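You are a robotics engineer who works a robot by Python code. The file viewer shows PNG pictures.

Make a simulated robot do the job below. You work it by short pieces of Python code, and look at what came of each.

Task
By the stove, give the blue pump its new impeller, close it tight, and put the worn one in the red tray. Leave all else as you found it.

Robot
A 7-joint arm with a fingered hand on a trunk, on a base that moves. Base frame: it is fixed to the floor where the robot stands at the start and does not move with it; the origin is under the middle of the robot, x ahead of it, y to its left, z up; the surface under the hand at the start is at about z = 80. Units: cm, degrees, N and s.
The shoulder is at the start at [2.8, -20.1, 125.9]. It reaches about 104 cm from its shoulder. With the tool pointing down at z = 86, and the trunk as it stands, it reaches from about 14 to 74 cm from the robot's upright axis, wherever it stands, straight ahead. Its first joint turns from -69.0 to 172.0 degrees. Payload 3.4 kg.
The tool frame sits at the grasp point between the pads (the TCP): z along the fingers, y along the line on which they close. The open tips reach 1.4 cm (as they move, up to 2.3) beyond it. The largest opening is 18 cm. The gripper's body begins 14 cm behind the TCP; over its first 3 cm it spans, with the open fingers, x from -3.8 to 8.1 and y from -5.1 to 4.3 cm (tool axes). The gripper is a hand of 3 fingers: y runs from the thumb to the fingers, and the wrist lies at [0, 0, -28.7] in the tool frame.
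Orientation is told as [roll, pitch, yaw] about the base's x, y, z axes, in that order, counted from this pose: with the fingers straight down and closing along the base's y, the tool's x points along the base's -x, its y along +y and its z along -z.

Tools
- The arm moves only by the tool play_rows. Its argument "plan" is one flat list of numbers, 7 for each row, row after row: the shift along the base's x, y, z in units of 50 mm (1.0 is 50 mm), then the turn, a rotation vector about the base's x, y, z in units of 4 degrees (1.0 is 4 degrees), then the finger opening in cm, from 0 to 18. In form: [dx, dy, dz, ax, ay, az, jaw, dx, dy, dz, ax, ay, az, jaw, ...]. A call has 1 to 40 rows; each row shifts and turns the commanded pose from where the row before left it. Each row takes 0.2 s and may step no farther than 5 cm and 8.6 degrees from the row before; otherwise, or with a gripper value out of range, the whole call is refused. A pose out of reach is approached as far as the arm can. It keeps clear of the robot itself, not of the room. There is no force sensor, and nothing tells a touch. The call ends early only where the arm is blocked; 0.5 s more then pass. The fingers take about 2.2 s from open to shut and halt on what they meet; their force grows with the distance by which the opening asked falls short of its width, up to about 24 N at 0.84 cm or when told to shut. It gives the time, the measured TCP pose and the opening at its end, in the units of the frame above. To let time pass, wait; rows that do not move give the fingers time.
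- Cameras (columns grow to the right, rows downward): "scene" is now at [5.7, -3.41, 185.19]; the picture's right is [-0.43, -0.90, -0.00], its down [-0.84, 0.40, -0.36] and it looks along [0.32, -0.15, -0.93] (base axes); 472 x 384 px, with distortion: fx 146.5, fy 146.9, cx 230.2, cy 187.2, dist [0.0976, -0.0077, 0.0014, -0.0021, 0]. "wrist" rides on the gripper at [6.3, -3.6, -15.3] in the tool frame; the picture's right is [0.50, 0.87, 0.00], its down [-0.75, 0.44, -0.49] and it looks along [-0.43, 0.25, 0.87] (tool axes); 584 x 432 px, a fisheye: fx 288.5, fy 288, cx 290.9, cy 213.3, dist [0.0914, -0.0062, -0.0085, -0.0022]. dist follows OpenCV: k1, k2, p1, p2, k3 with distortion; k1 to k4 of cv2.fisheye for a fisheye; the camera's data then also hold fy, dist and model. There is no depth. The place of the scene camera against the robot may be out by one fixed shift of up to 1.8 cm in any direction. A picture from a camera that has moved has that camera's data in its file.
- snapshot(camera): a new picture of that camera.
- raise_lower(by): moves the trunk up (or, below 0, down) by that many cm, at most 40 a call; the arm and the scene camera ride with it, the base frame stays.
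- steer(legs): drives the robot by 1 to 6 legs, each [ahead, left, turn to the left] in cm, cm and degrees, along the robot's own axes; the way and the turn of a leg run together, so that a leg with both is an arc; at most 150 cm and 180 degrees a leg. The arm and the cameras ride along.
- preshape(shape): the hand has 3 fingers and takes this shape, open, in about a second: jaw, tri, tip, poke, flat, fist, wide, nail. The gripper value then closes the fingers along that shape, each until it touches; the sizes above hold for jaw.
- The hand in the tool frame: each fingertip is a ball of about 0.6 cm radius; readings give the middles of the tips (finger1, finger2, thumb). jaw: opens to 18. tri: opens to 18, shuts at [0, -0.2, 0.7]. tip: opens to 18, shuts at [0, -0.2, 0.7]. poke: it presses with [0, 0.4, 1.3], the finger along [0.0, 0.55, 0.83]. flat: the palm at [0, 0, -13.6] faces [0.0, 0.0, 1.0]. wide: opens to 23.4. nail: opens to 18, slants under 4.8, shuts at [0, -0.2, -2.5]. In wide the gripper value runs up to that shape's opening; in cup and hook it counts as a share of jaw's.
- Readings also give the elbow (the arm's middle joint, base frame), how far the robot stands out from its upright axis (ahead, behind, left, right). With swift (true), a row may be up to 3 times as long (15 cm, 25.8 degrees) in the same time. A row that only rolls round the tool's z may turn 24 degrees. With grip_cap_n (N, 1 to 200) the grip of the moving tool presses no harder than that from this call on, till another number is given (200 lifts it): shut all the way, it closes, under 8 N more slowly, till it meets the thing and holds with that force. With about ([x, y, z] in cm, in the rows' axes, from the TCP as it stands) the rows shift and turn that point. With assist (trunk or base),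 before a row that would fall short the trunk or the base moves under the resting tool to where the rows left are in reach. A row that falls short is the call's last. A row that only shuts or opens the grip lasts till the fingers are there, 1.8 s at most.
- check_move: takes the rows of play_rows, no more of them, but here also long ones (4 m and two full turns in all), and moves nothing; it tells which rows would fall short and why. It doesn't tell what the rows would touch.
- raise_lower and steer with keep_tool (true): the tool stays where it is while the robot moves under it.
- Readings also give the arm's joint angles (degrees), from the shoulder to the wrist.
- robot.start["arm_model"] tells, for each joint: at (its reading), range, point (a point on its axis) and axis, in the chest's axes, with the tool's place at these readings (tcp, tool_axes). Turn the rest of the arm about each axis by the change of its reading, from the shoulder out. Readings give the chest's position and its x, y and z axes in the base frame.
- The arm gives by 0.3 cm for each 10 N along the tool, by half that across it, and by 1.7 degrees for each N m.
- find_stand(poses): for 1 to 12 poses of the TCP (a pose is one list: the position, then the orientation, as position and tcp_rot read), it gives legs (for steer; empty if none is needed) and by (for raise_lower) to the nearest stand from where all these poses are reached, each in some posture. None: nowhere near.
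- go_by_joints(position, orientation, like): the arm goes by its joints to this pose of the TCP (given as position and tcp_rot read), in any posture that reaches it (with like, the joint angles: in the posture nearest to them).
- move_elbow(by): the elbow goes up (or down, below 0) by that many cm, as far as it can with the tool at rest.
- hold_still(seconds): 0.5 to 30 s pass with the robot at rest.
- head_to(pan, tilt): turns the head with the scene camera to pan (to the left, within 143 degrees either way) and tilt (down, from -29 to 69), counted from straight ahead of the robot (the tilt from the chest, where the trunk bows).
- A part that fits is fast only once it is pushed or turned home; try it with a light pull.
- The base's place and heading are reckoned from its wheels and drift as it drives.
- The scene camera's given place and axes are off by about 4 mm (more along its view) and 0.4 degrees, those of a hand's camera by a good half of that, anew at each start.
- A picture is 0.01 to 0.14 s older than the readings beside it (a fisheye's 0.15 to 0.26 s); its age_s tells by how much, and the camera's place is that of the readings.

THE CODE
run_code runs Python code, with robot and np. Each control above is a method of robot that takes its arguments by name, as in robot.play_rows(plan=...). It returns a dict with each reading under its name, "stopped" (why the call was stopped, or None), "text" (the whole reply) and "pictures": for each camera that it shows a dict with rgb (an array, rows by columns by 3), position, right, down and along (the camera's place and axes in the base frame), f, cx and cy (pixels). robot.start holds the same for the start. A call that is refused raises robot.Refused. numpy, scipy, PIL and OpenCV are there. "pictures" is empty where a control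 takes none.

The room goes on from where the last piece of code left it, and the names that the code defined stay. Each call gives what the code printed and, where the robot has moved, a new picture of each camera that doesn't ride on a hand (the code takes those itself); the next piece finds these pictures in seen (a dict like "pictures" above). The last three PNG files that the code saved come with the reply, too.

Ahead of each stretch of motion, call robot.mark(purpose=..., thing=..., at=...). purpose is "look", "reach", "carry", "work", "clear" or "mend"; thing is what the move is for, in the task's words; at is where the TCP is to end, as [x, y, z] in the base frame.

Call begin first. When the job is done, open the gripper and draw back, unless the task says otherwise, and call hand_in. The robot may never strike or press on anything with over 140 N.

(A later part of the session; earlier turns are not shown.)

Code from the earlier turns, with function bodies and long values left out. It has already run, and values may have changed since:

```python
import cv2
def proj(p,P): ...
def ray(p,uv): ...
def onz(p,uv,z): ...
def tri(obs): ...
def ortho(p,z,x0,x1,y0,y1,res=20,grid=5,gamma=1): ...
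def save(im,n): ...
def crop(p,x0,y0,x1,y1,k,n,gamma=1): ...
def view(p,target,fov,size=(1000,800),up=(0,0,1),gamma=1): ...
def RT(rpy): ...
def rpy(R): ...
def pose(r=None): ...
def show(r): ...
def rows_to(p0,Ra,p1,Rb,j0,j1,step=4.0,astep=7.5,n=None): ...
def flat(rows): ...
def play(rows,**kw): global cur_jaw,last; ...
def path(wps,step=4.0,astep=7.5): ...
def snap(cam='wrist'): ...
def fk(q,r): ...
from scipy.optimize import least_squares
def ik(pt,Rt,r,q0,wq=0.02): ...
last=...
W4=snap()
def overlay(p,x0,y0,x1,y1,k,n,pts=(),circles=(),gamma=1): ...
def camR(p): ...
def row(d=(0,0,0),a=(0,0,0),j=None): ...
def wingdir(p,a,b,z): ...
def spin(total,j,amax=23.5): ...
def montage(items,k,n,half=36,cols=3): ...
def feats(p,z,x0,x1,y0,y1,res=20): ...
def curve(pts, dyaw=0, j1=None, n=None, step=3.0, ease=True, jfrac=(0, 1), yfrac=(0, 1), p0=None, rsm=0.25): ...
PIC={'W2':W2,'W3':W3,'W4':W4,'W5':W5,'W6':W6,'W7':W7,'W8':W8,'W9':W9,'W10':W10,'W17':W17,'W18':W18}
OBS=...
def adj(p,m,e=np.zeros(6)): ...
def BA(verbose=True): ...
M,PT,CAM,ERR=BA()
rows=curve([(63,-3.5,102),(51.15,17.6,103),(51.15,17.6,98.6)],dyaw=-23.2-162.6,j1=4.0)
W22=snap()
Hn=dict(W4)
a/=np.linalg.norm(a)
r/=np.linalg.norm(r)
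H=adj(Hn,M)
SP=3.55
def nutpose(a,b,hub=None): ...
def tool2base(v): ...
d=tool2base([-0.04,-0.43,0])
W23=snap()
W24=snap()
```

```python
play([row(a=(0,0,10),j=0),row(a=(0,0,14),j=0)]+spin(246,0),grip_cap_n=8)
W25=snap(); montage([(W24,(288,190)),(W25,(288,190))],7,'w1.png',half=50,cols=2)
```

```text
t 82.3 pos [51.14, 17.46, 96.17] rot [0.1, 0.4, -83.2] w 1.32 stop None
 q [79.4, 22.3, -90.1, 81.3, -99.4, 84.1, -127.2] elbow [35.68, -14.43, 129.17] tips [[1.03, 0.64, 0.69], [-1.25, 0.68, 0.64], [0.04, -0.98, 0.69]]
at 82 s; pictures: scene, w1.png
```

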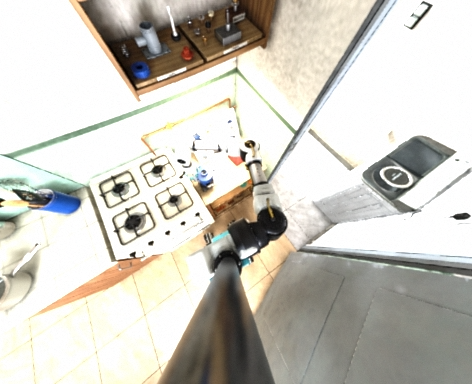

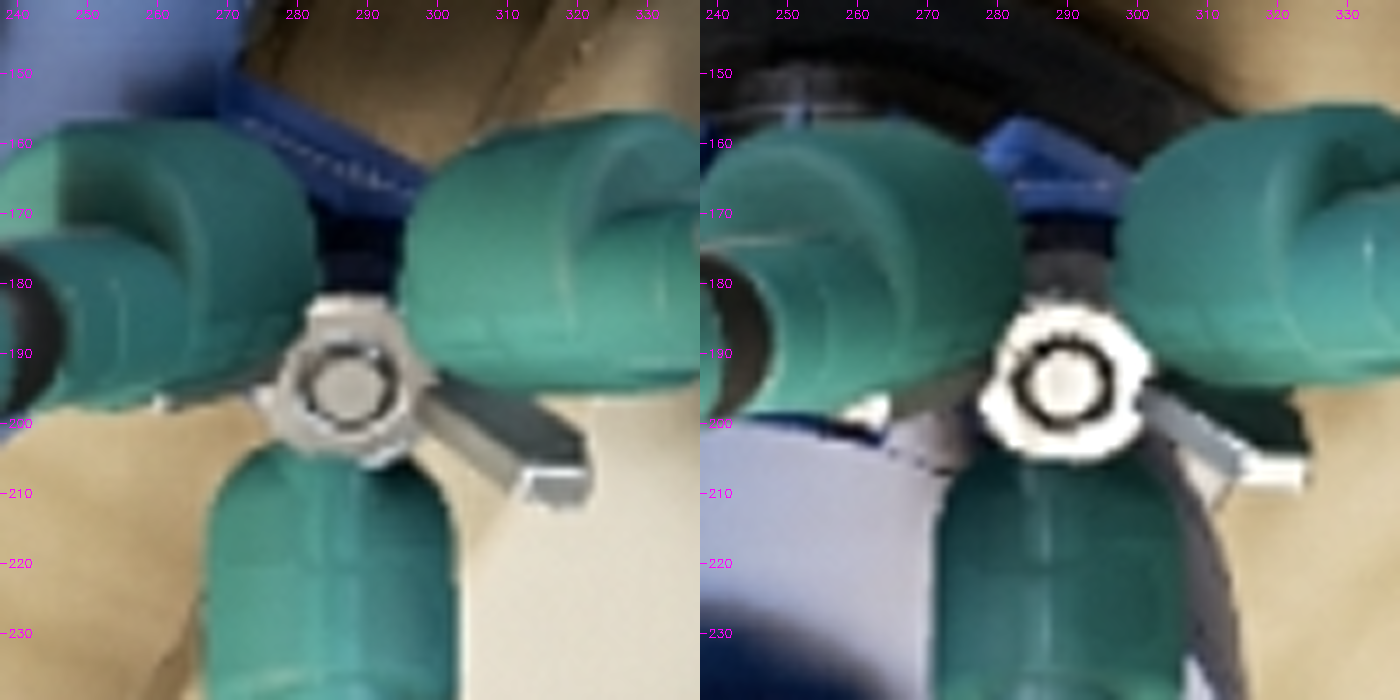

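```python
pics=[]
for k in range(3):
    play([row(j=4.8)]+spin(-300,4.8)+[row((0,0,0.1),j=4.0),row(j=0)]+spin(300,0),grip_cap_n=6)
    pics.append(snap())
    if last['stopped'] or abs(last['position'][1]-17.45)>0.45 or last['gripper_width']<0.9: break
montage([(p,(288,190)) for p in pics],5,'w1.png',half=45,cols=3)
```

```text
t 92.8 pos [51.12, 17.67, 96.31] rot [0.0, 0.2, -83.0] w 1.69 stop None
 q [79.5, 22.1, -90.2, 81.0, -99.1, 84.2, -127.5] elbow [35.62, -14.51, 129.24] tips [[1.04, 0.39, 0.7], [-1.45, 0.75, 0.58], [0.07, -1.09, 0.62]]
t 102.0 pos [51.08, 17.39, 96.31] rot [0.0, 0.1, -83.4] w 1.85 stop None
 q [79.5, 22.2, -90.4, 81.2, -99.3, 84.1, -127.0] elbow [35.68, -14.43, 129.57] tips [[1.9, 1.18, 0.52], [-1.18, 0.71, 0.68], [0.01, -1.12, 0.72]]
t 111.5 pos [51.17, 17.53, 96.55] rot [0.5, -0.1, -83.1] w 2.53 stop None
 q [80.0, 22.2, -90.3, 81.6, -99.4, 84.4, -126.8] elbow [35.83, -14.2, 129.32] tips [[0.89, 0.59, 0.67], [-1.18, 0.71, 0.68], [-0.04, -2.29, 0.62]]
at 111 s; pictures: scene, w1.png
```

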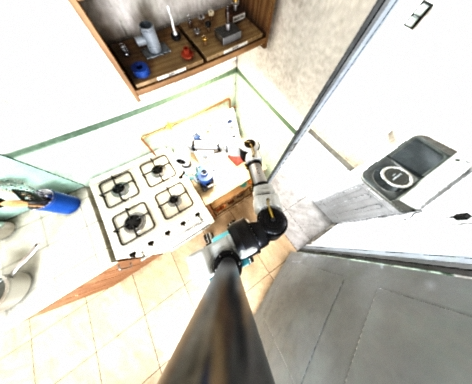

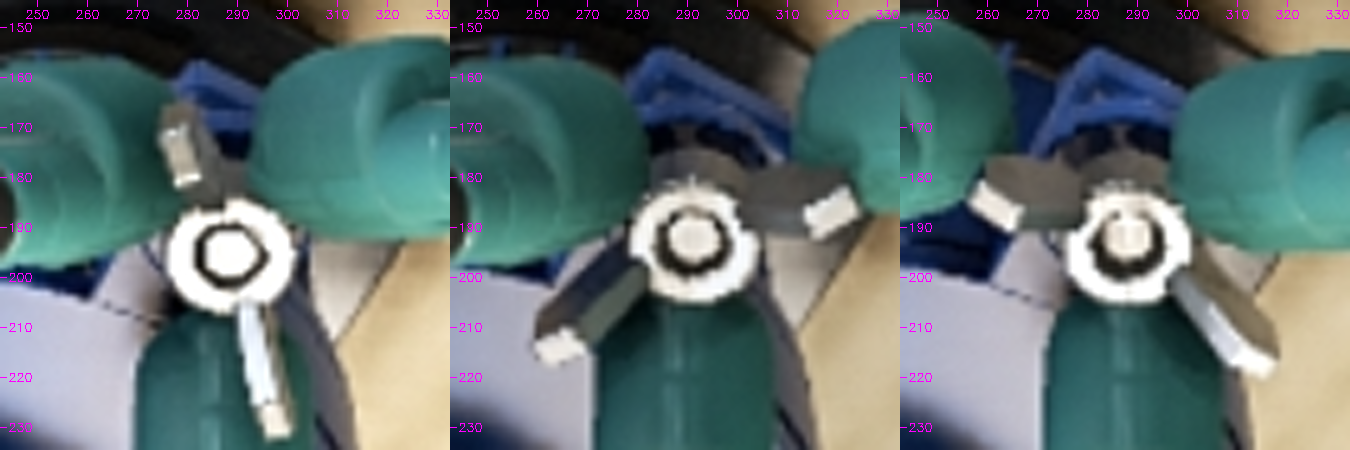

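```python
print(nutpose((262,186),(312.3,216),(288,193)))
play([row(j=4.8)]+spin(-273,4.8))
W26=snap(); crop(W26,228,130,348,250,7,'w1.png')
```

```text
{'wingz': np.float64(-0.19), 'c': array([-0.24,  0.12]), 'ang': np.float64(93.8), 'hub': array([-0.17,  0.09,  0.81])}
t 115.7 pos [51.11, 17.35, 96.41] rot [0.3, 0.2, 3.4] w 4.83 stop None
 q [68.3, 21.2, -72.8, 81.8, -111.4, 95.4, 143.2] elbow [34.39, -13.82, 122.91] tips [[2.67, 1.47, 0.74], [-2.55, 1.55, 0.66], [-0.08, -3.03, 0.7]]
at 116 s; pictures: scene, w1.png
```

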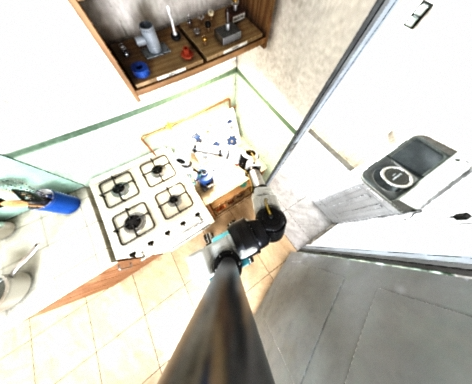

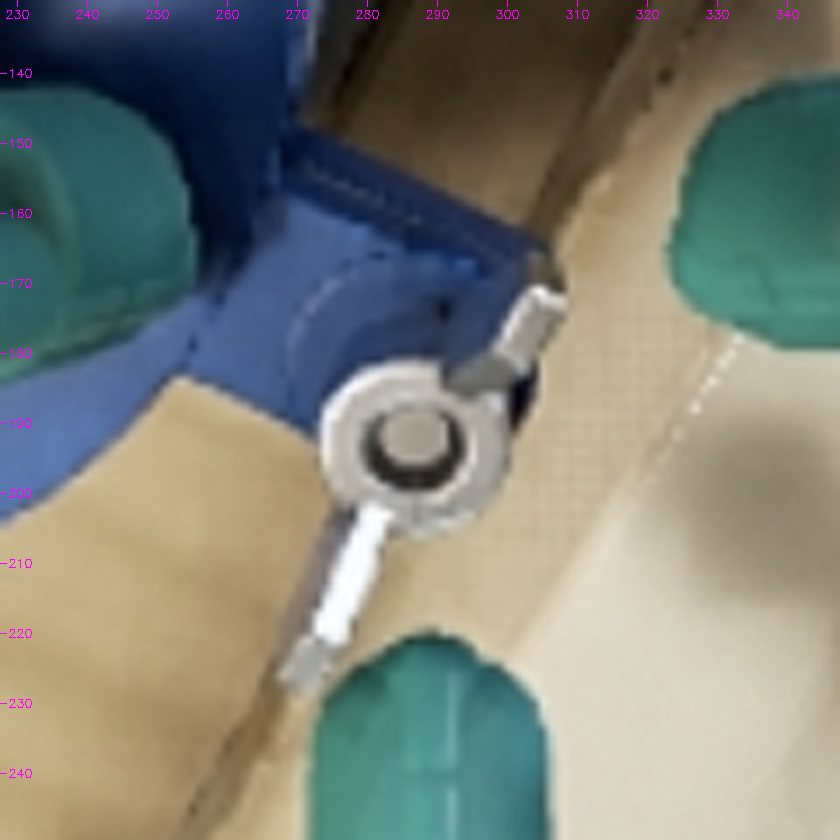

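```python
print(nutpose((271,224),(303.5,175.5),(287,193.5)))
play([row((0,0,0.1),j=4.0),row(j=0)]+spin(310,0)+[row((0,0,0.3),j=0),row((0,0,0.3),j=0)],grip_cap_n=6)
W27=snap(); crop(W27,228,130,348,250,7,'w1.png')
```

```text
{'wingz': np.float64(-0.89), 'c': array([ 0.06, -0.13]), 'ang': np.float64(1.1), 'hub': array([ 0.05, -0.11,  0.11])}
t 120.8 pos [51.26, 17.49, 97.15] rot [0.1, 0.4, -46.3] w 1.36 stop None
 q [81.4, 22.3, -91.6, 81.4, -97.3, 83.7, -163.8] elbow [36.01, -14.5, 130.26] tips [[1.07, 0.49, 0.72], [-1.11, 0.73, 0.7], [0.02, -1.33, 0.64]]
at 121 s; pictures: scene, w1.png
```

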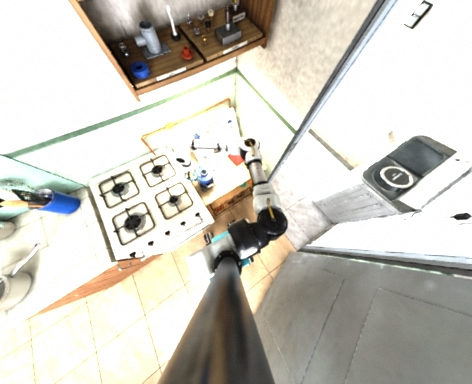

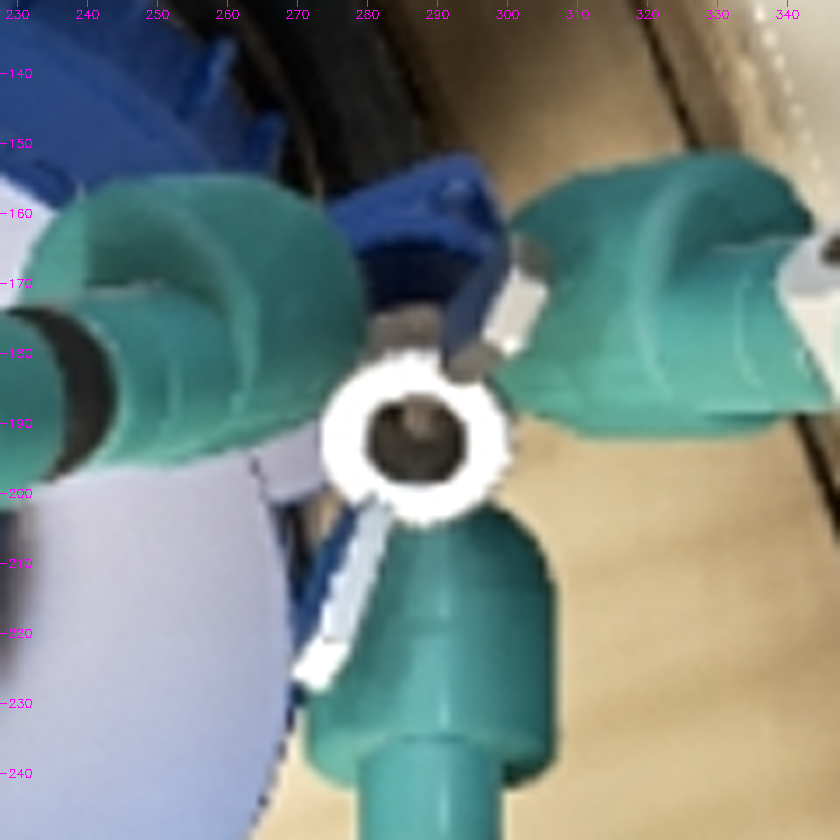

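```python
p,R=pose()
robot.mark(purpose='carry',thing='left wing nut',at=[62,-10,81.55])
rows=[row((0,0,0.6),j=0),row((0,0,1.0),j=0)]+curve([(p[0],p[1],103),(61,-9,102),(62,-10,92),(62,-10,82.3)],dyaw=-140,p0=p+[0,0,1.6],ease=True)
print(len(rows),robot.check_move(plan=flat(rows))['text'])
play(rows)
W28=snap(); crop(W28,228,130,348,250,7,'w1.png');save(cv2.resize(W28['rgb'],None,fx=2,fy=2,interpolation=cv2.INTER_CUBIC),'w.png')
```

```text
21 every row is in reach
fingertips at the last pose, as now bent (base frame): [[62.9, -10.7, 81.6], [60.7, -10.6, 81.6], [62.0, -8.7, 81.6]]
t 125.5 pos [61.87, -10.09, 82.1] rot [0.2, -0.2, 173.7] w 1.37 stop None
 q [67.7, 35.0, -86.8, 50.6, -98.7, 71.0, -66.8] elbow [30.46, -22.51, 123.1] tips [[1.05, 0.6, 0.71], [-1.13, 0.53, 0.69], [0.02, -1.33, 0.64]]
at 126 s; pictures: scene, w1.png, w.png
```

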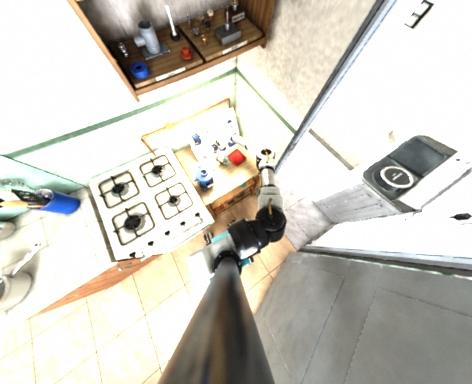

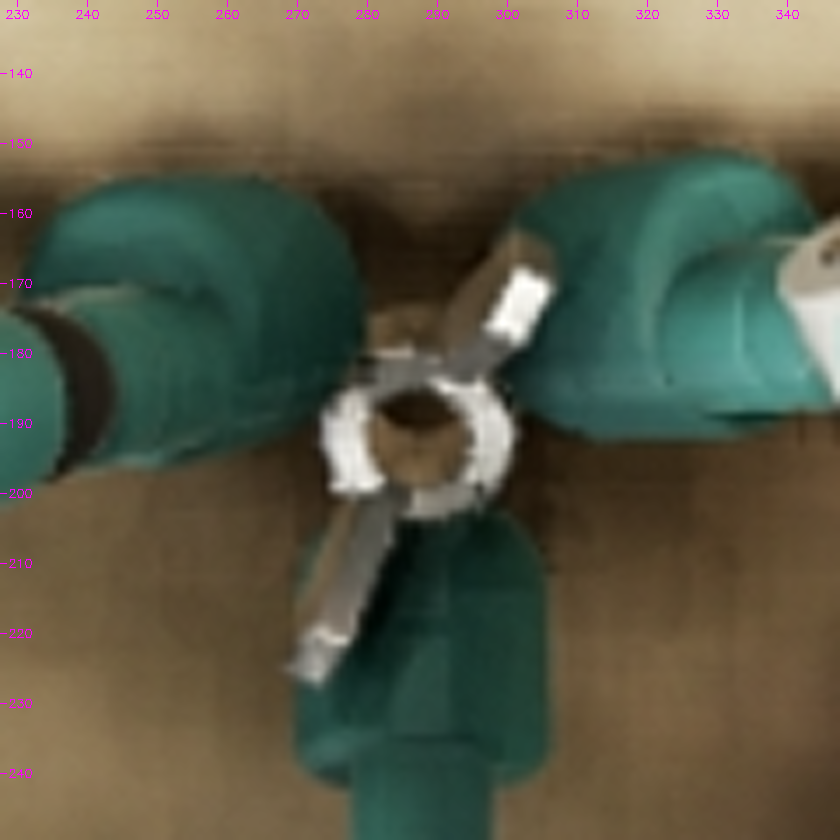

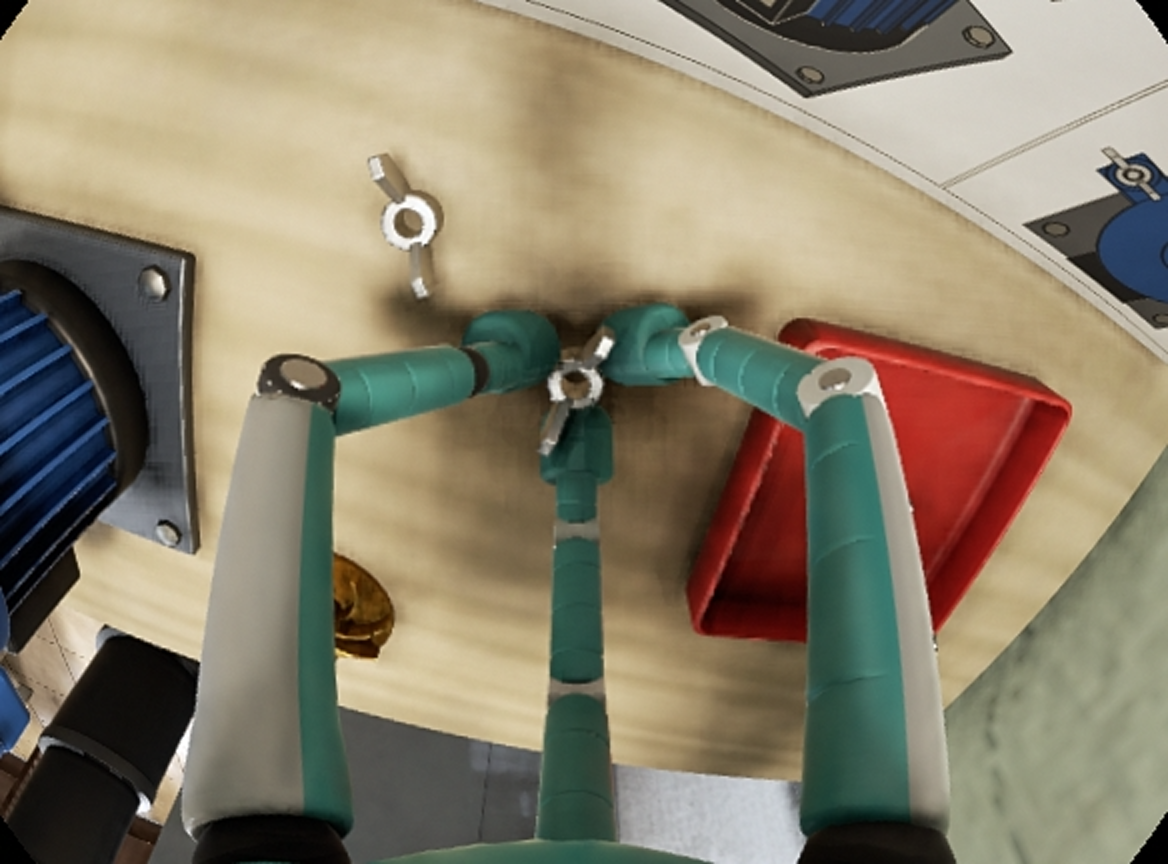

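```python
play([row((0,0,-0.4),j=0),row((0,0,-0.17),j=0),row(j=0)])
robot.mark(purpose='clear',thing='left wing nut',at=[62,-10,85])
play([row(j=2.2),row((0,0,0.2),j=3.5),row(j=4.8),row((0,0,1.2),j=4.8),row((0,0,2.0),j=4.8)])
W29=snap(); crop(W29,220,105,370,245,5,'w1.png')
M,PT,CAM,ERR=BA()
def fitcircle(obs,c0,r0):
    def f(x):
        return np.concatenate([np.linalg.norm(onz(p,uv,x[2])[:,:2]-x[:2],axis=1)-x[3] for p,uv in obs])
    s=least_squares(f,[*c0,r0]); return s.x.round(2),np.abs(s.fun).max().round(2)
h=lambda L:np.array(L,float)/2
print('neck top outer',fitcircle([(CAM['W7'],h([(390,570),(460,520),(532,580),(465,629)])),(CAM['W17'],h([(808,165),(725,76),(640,160),(725,247)])),(CAM['W8'],h([(856,165),(755,63),(657,165),(755,271)])),(CAM['W2'],h([(549,345),(640,347),(596,308),(595,390)]))],[52.1,9.8,97],2.7))
print('cover top outer',fitcircle([(CAM['W7'],h([(325,495),(430,390),(470,627),(625,560)])),(CAM['W17'],h([(531,150),(870,130),(760,312),(560,255)])),(CAM['W22'],h([(216,300),(350,170),(390,474),(500,250)]))],[52.1,9.8,95],6))
```

```text
t 126.2 pos [61.74, -10.09, 81.69] rot [0.2, -0.1, 173.7] w 1.42 stop None
 q [67.4, 34.9, -86.9, 50.4, -98.7, 70.6, -66.9] elbow [30.71, -22.39, 123.12] tips [[1.05, 0.6, 0.71], [-1.13, 0.53, 0.69], [0.02, -1.33, 0.64]]
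t 128.9 pos [61.93, -9.9, 85.3] rot [0.2, -0.1, 173.7] w 5.0 stop None
 q [70.1, 36.9, -86.7, 54.5, -98.6, 73.6, -65.0] elbow [30.35, -23.39, 125.12] tips [[2.69, 1.46, 0.71], [-2.66, 1.45, 0.77], [0.0, -3.14, 0.6]]
mount [ 0.12 -0.04 -0.02  0.41  0.14 -0.1 ] +- [0.07 0.11 0.17 0.17 0.17 0.2 ] cost 28.219595362627228
imp [45.51 -4.14 82.85] [0.08 0.08 0.26] maxres 0.5
plate [46.13  2.08 80.29] [0.08 0.08 0.28] maxres 0.6
sheet [69.4   8.62 79.87] [0.12 0.12 0.33] maxres 0.9
tcorner [ 41.59 -41.08  80.06] [0.22 0.4  0.33] maxres 0.3
studR [53.09  2.   95.54] [0.05 0.05 0.23] maxres 0.4
studL [51.21 17.53 95.34] [0.09 0.1  0.22] maxres 1.0
bolt1 [47.09  3.3  80.58] [0.08 0.08 0.28] maxres 0.6
neck top outer (array([52.17,  9.83, 97.3 ,  2.6 ]), np.float64(0.44))
cover top outer (array([52.08,  9.89, 94.16,  6.14]), np.float64(0.17))
at 129 s; pictures: scene, w1.png
```

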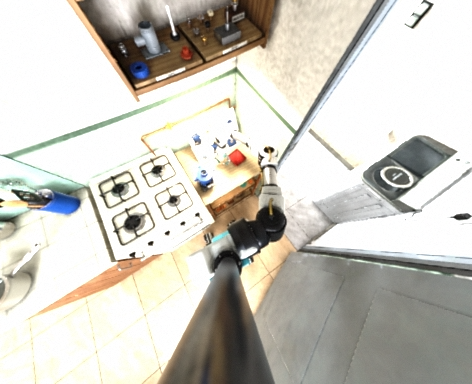

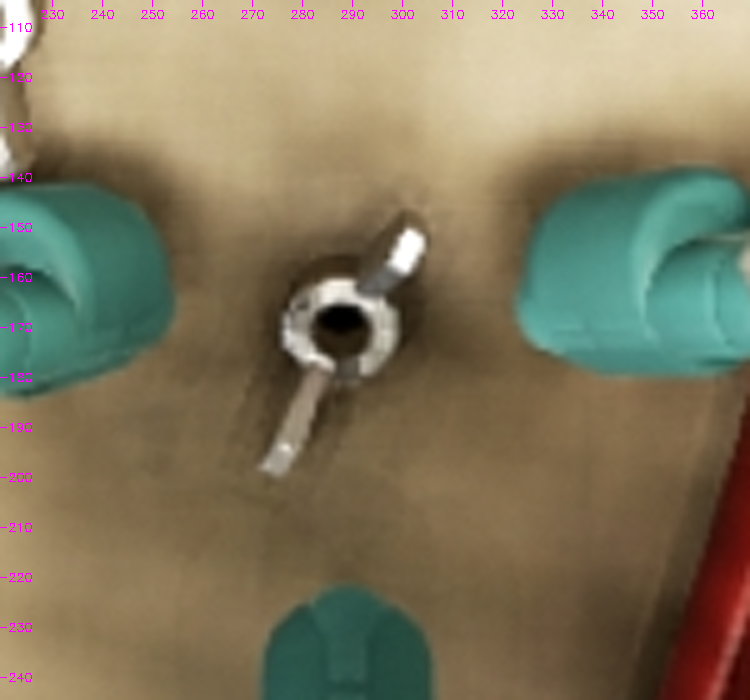

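```python
rows=curve([(61,-8,102.5),(52.15,9.8,103.5),(52.15,9.8,99.5)],dyaw=102-173.7,j1=7.5)
print(len(rows),robot.check_move(plan=flat(rows))['text'])
robot.mark(purpose='reach',thing='cover of the blue pump',at=[52.15,9.8,96.3])
play(rows)
W30=snap(); save(cv2.resize(W30['rgb'],None,fx=2,fy=2,interpolation=cv2.INTER_CUBIC),'w.png')
def hp(): 
    return H
def hov(p,x0,y0,x1,y1,k,n,pts=(),circles=(),gamma=1):
    q=dict(H);q['rgb']=p['rgb'];overlay(q,x0,y0,x1,y1,k,n,pts,circles,gamma)
hov(W30,190,60,390,300,4,'w1.png',circles=[((0,0,2.2),2.6),((0,0,5.2),6.14)])
```

```text
15 every row is in reach
fingertips at the last pose, as now bent (base frame): [[51.2, 6.7, 98.6], [50.1, 12.0, 98.6], [55.1, 10.3, 98.6]]
t 132.3 pos [52.32, 9.64, 99.26] rot [0.3, 0.1, 101.8] w 7.44 stop None
 q [79.3, 31.6, -85.4, 84.8, -99.3, 88.3, 41.3] elbow [33.19, -20.52, 129.81] tips [[3.77, 2.19, 0.64], [-3.76, 2.23, 0.81], [0.08, -4.28, 0.75]]
at 132 s; pictures: scene, w.png, w1.png
```

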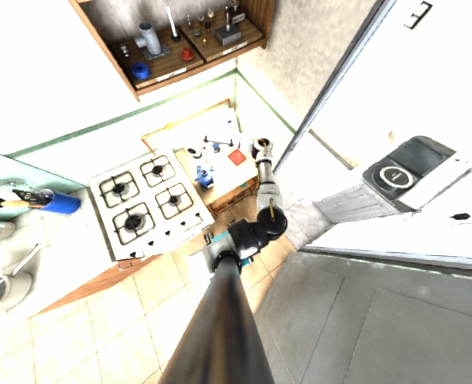

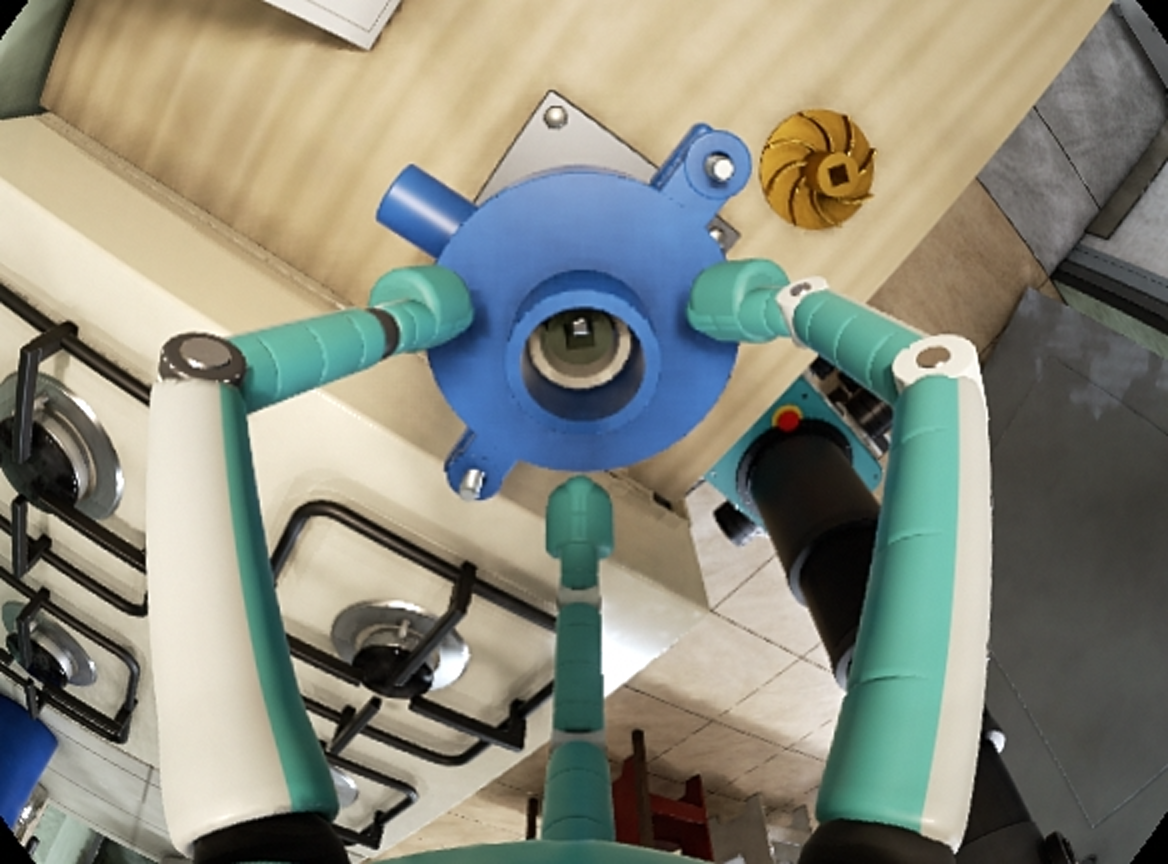

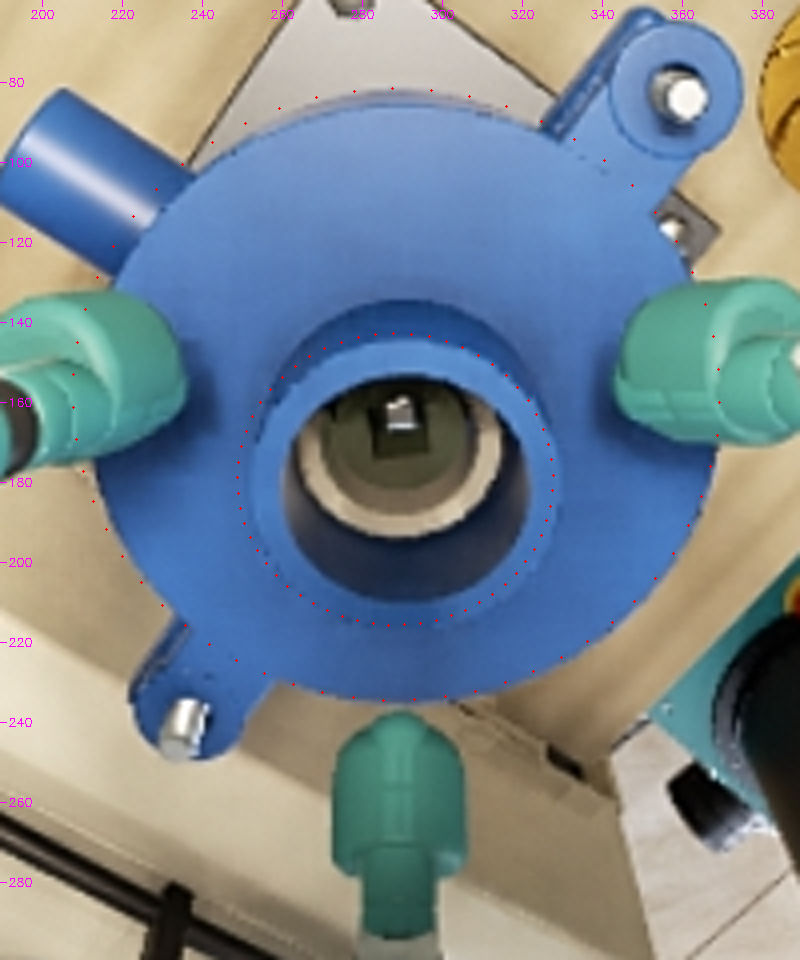

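```python
d=tool2base([0.03,0.21,0]);d[2]=0
play([row(d+[0,0,-1.4],j=7.5),row((0,0,-1.1),j=7.0),row((0,0,-0.5),j=6.6),row(j=0)],grip_cap_n=14)
W31=snap(); hov(W31,190,60,390,300,4,'w1.png',circles=[((0,0,-0.9),2.55)])
```

```text
t 134.7 pos [52.15, 9.6, 96.29] rot [0.3, 0.2, 102.0] w 4.79 stop None
 q [77.1, 31.5, -86.3, 84.4, -101.0, 86.0, 41.2] elbow [33.3, -20.36, 128.55] tips [[2.45, 1.53, 0.7], [-2.39, 1.35, 0.71], [-0.05, -3.07, 0.66]]
at 135 s; pictures: scene, w1.png
```

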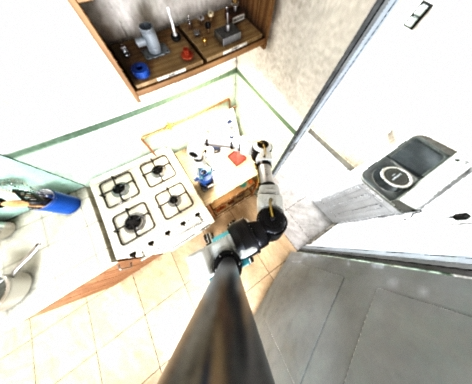

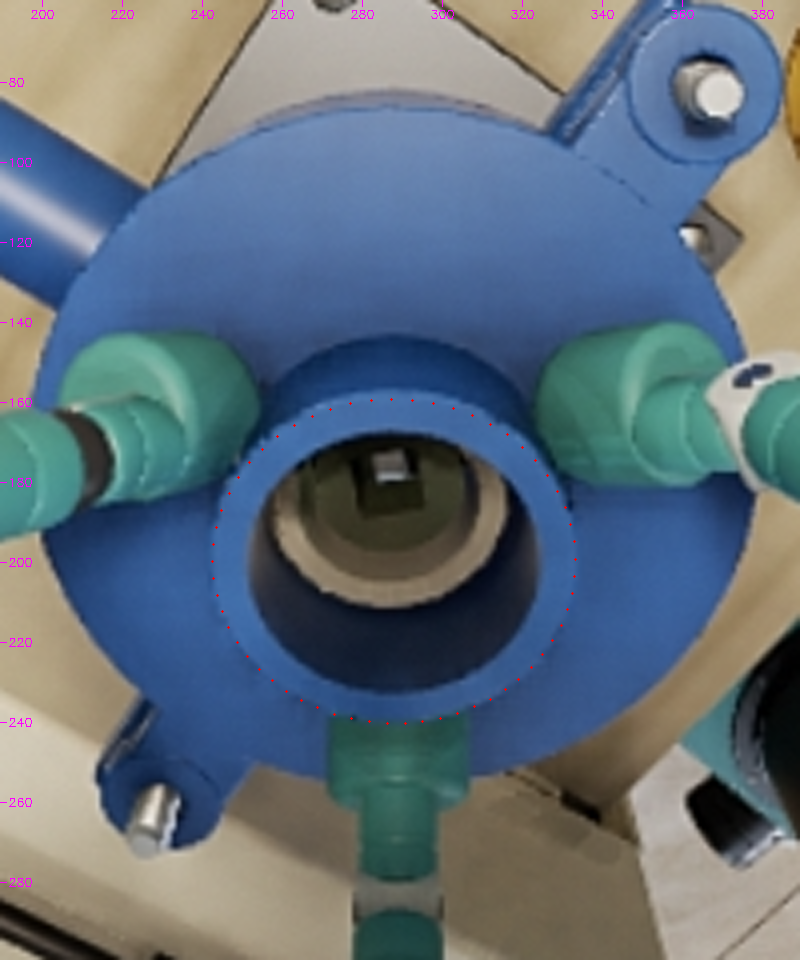

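```python
P31=pose()
robot.mark(purpose='carry',thing='cover of the blue pump',at=[52.15,9.7,101])
play([row((0,0,z),j=0) for z in (0.4,0.6,0.8,0.8,1.0,1.2)])
W32=snap(); hov(W32,170,40,410,300,4,'w1.png',circles=[((0,0,-0.9),2.55)])
```

```text
t 136.5 pos [52.01, 9.62, 101.05] rot [0.3, 0.2, 102.0] w 4.81 stop None
 q [80.4, 32.1, -84.6, 86.2, -98.4, 90.0, 42.1] elbow [33.3, -20.61, 130.81] tips [[2.45, 1.53, 0.7], [-2.39, 1.35, 0.71], [-0.05, -3.07, 0.66]]
at 137 s; pictures: scene, w1.png
```

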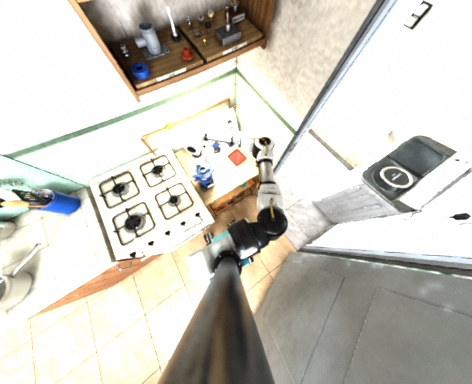

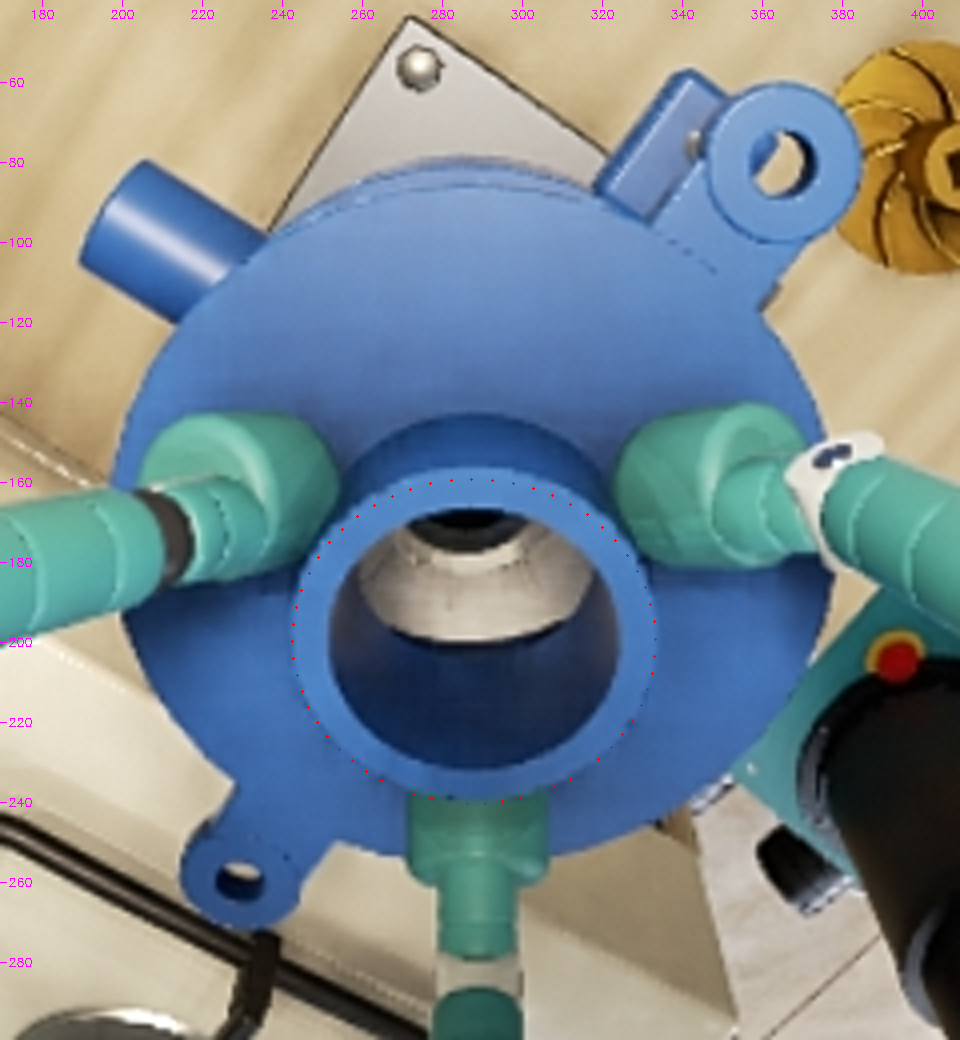

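```python
rows=curve([(51,-2,101.5),(47.3,-26.5,95),(47.3,-26.5,84.2)],step=3.0)
print(len(rows),robot.check_move(plan=flat(rows))['text'])
q,e=ik(np.array([47.3,-26.5,84]),RT([0,0,102]),last,np.array(last['joint angles']));print(fk(q,last)[2][3:6])
robot.mark(purpose='carry',thing='cover of the blue pump',at=[47.3,-26.5,83.1])
play(rows)
W33=snap(); save(cv2.resize(W33['rgb'],None,fx=2,fy=2,interpolation=cv2.INTER_CUBIC),'w.png')
```

```text
18 every row is in reach
fingertips at the last pose, as now bent (base frame): [[46.2, -29.3, 83.5], [45.3, -24.5, 83.5], [50.1, -25.9, 83.5]]
[[ 16.59612991 -36.59895719 127.82170354]
 [ 27.23150532 -37.58396076 122.78504076]
 [ 47.29962767 -26.48387749 112.71727964]]
t 140.6 pos [47.05, -26.6, 84.27] rot [0.3, 0.2, 102.0] w 4.78 stop None
 q [63.3, 66.1, -87.5, 78.5, -97.1, 66.5, 2.1] elbow [16.04, -36.76, 128.4] tips [[2.45, 1.53, 0.7], [-2.31, 1.49, 0.69], [-0.05, -3.07, 0.66]]
at 141 s; pictures: scene, w.png
```

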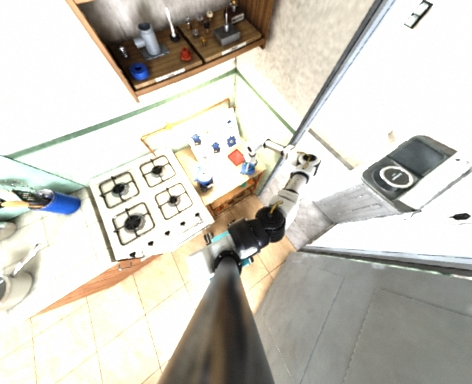

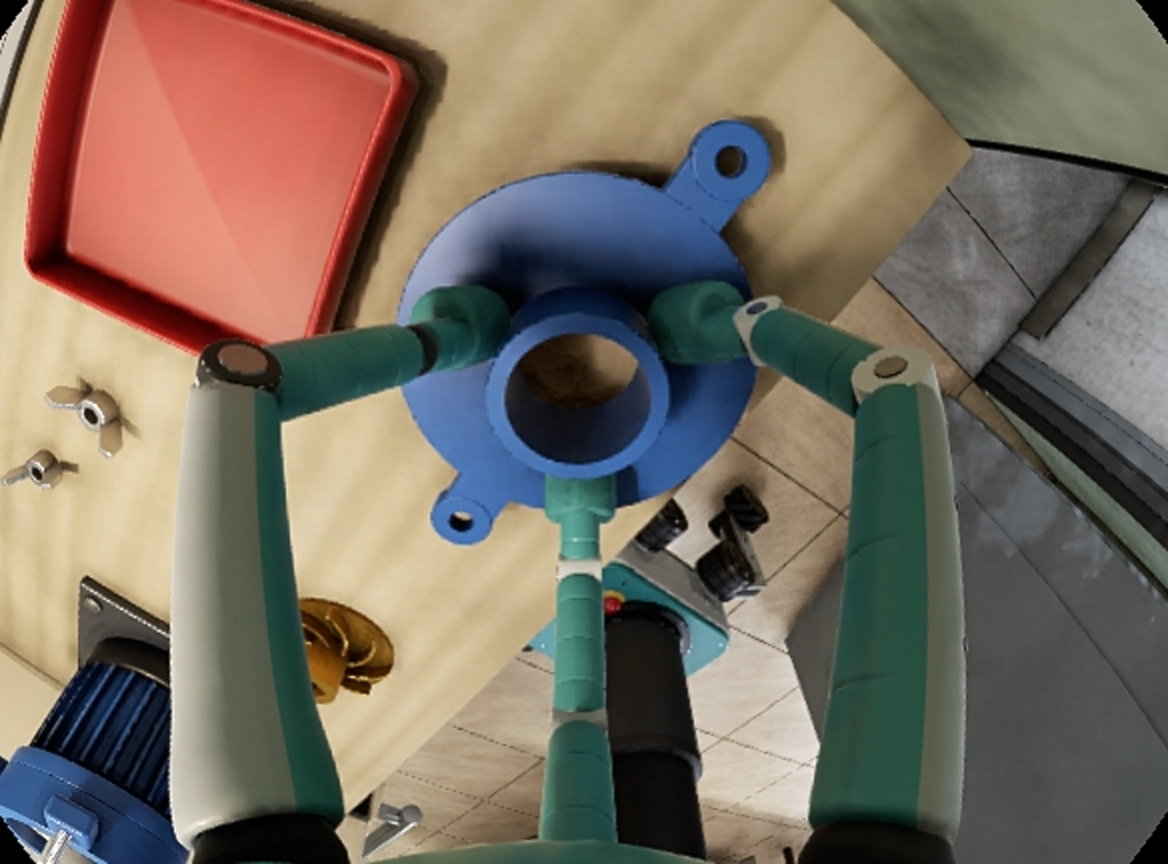

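```python
play([row((0.3,0,-0.6),j=0),row((0.1,0,-0.4),j=0),row((0,0,-0.25),j=0),row((0,0,-0.15),j=0),row(j=0)])
W34=snap(); montage([(W33,(288,180)),(W34,(288,180))],3,'w1.png',half=120,cols=2)
```

```text
t 141.7 pos [47.55, -26.66, 83.03] rot [0.2, 0.1, 101.8] w 4.78 stop None
 q [62.4, 64.7, -87.5, 76.2, -97.1, 65.5, 1.3] elbow [16.73, -36.28, 127.59] tips [[2.45, 1.53, 0.7], [-2.31, 1.49, 0.69], [-0.05, -3.07, 0.66]]
at 142 s; pictures: scene, w1.png
```

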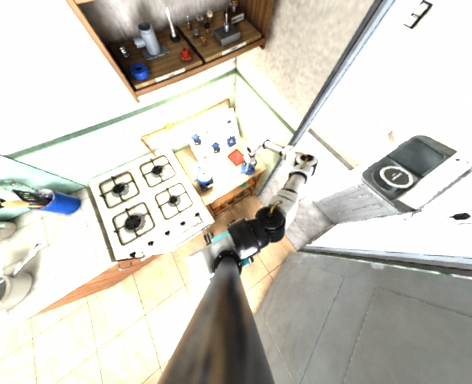

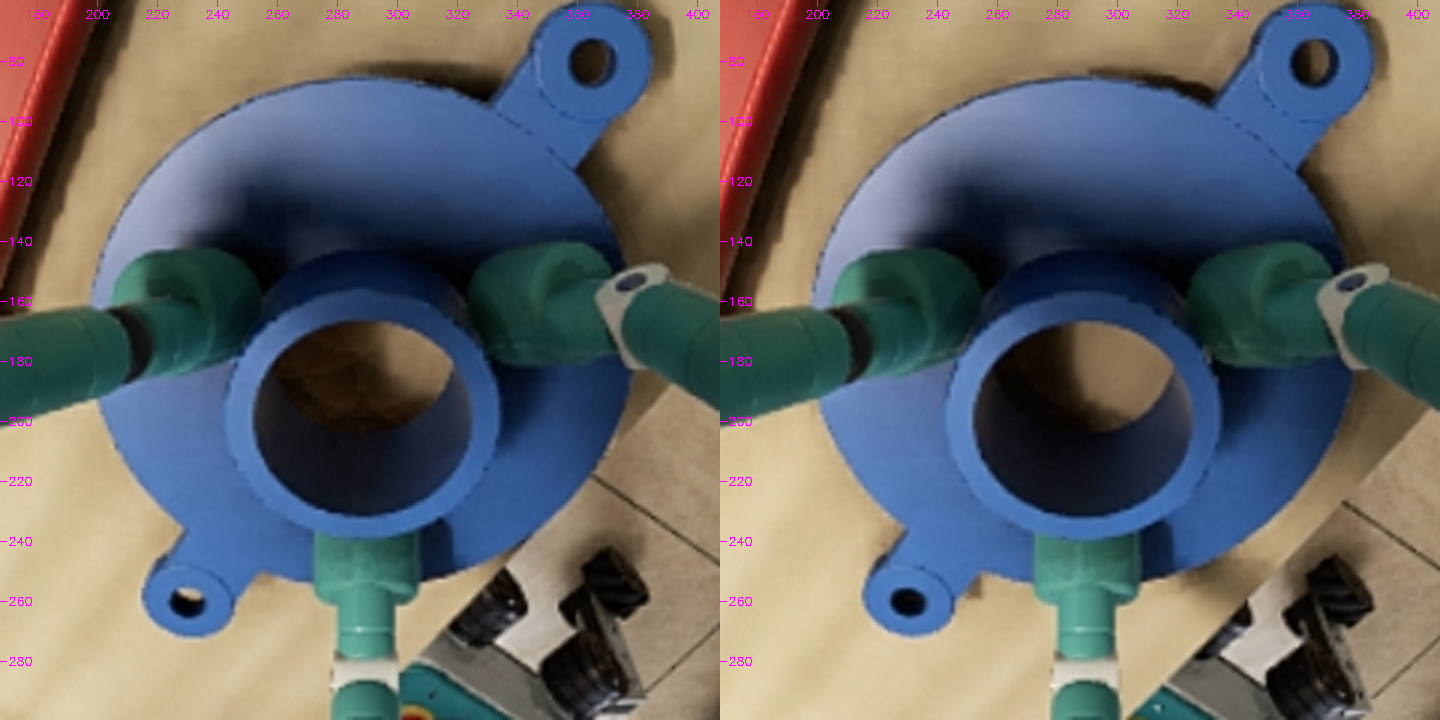

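```python
play([row((0,0,-0.2),j=0),row(j=0)])
P34=pose()
robot.mark(purpose='clear',thing='cover of the blue pump',at=[47.5,-26.6,88])
play([row(j=7.0)])
W35=snap(); montage([(W34,(288,180)),(W35,(288,180))],3,'w1.png',half=120,cols=2)
```

```text
t 142.2 pos [47.54, -26.65, 82.99] rot [0.2, 0.1, 101.8] w 4.78 stop None
 q [62.3, 64.6, -87.5, 76.2, -97.1, 65.3, 1.3] elbow [16.73, -36.28, 127.59] tips [[2.45, 1.53, 0.7], [-2.4, 1.5, 0.54], [-0.05, -3.07, 0.66]]
t 143.9 pos [47.64, -26.65, 82.71] rot [0.2, 0.1, 101.8] w 5.53 stop None
 q [62.1, 64.5, -87.5, 75.9, -97.0, 65.1, 1.1] elbow [16.88, -36.42, 127.12] tips [[2.59, 1.56, 0.51], [-2.53, 1.36, 0.48], [0.04, -3.09, 0.47]]
at 144 s; pictures: scene, w1.png
```

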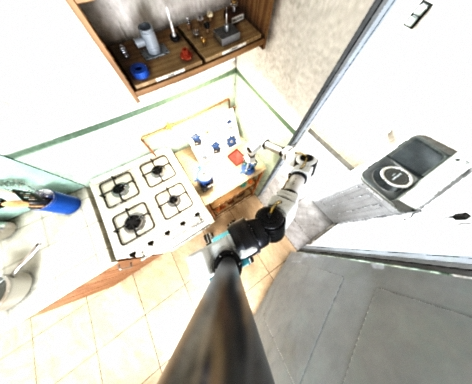

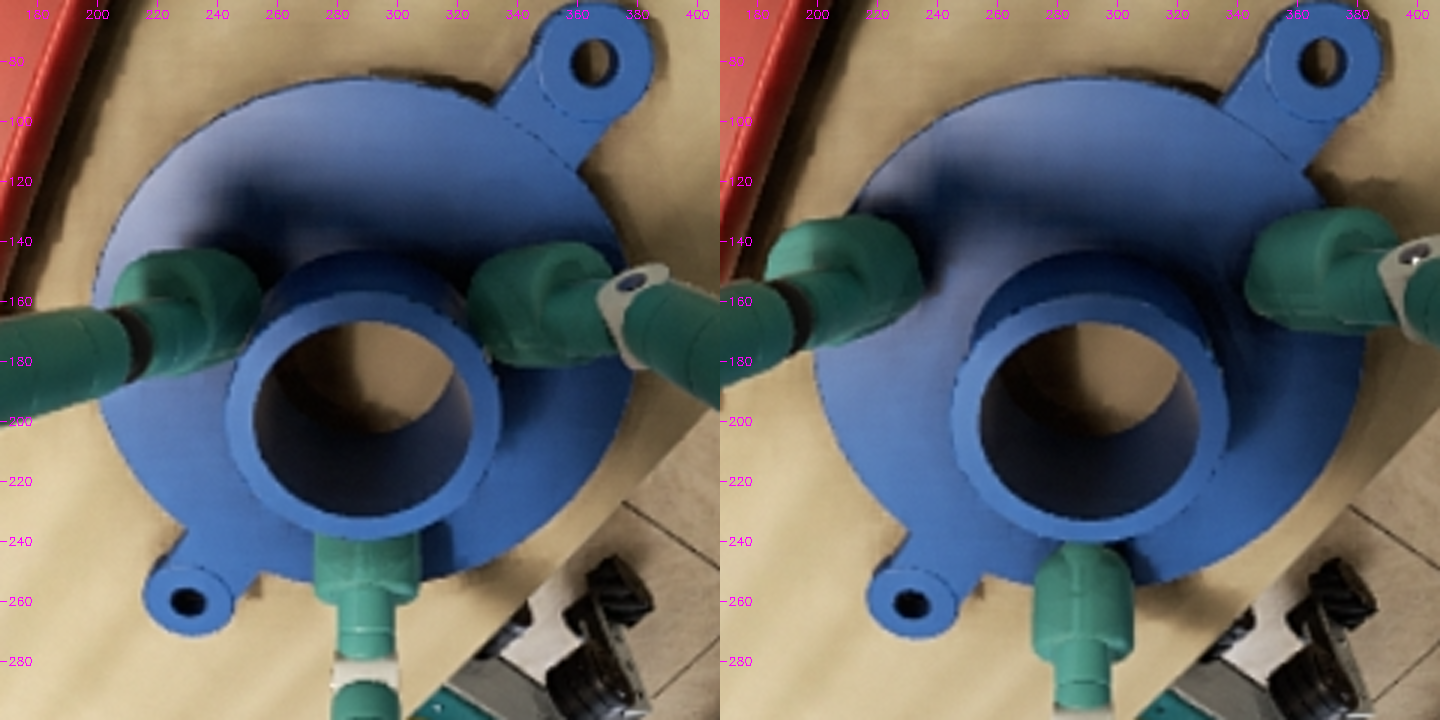

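```python
robot.mark(purpose='reach',thing='white disc in the blue pump',at=[52.15,9.8,99])
play(curve([(47.6,-26.5,90),(49,-13,101.5),(51,0,101.5)],j1=6.0,jfrac=(0.4,1)))
W36=snap(); save(cv2.resize(W36['rgb'],None,fx=2,fy=2,interpolation=cv2.INTER_CUBIC),'w.png')
play(curve([(52.15,9.8,101),(52.15,9.8,99)],j1=6.0))
W37=snap(); hov(W37,170,40,410,300,4,'w1.png')
```

```text
t 147.4 pos [51.11, 0.19, 101.58] rot [0.3, 0.1, 102.0] w 6.04 stop None
 q [79.9, 44.2, -83.8, 91.3, -97.6, 89.6, 35.1] elbow [29.05, -27.34, 131.56] tips [[3.14, 1.85, 0.79], [-3.06, 1.86, 0.68], [0.0, -3.65, 0.69]]
t 149.0 pos [52.04, 9.86, 98.91] rot [0.3, 0.1, 101.8] w 6.05 stop None
 q [78.2, 31.6, -84.8, 85.2, -100.2, 88.4, 41.6] elbow [33.36, -20.22, 129.79] tips [[3.14, 1.85, 0.79], [-3.08, 1.83, 0.79], [0.0, -3.65, 0.69]]
at 149 s; pictures: scene, w.png, w1.png
```

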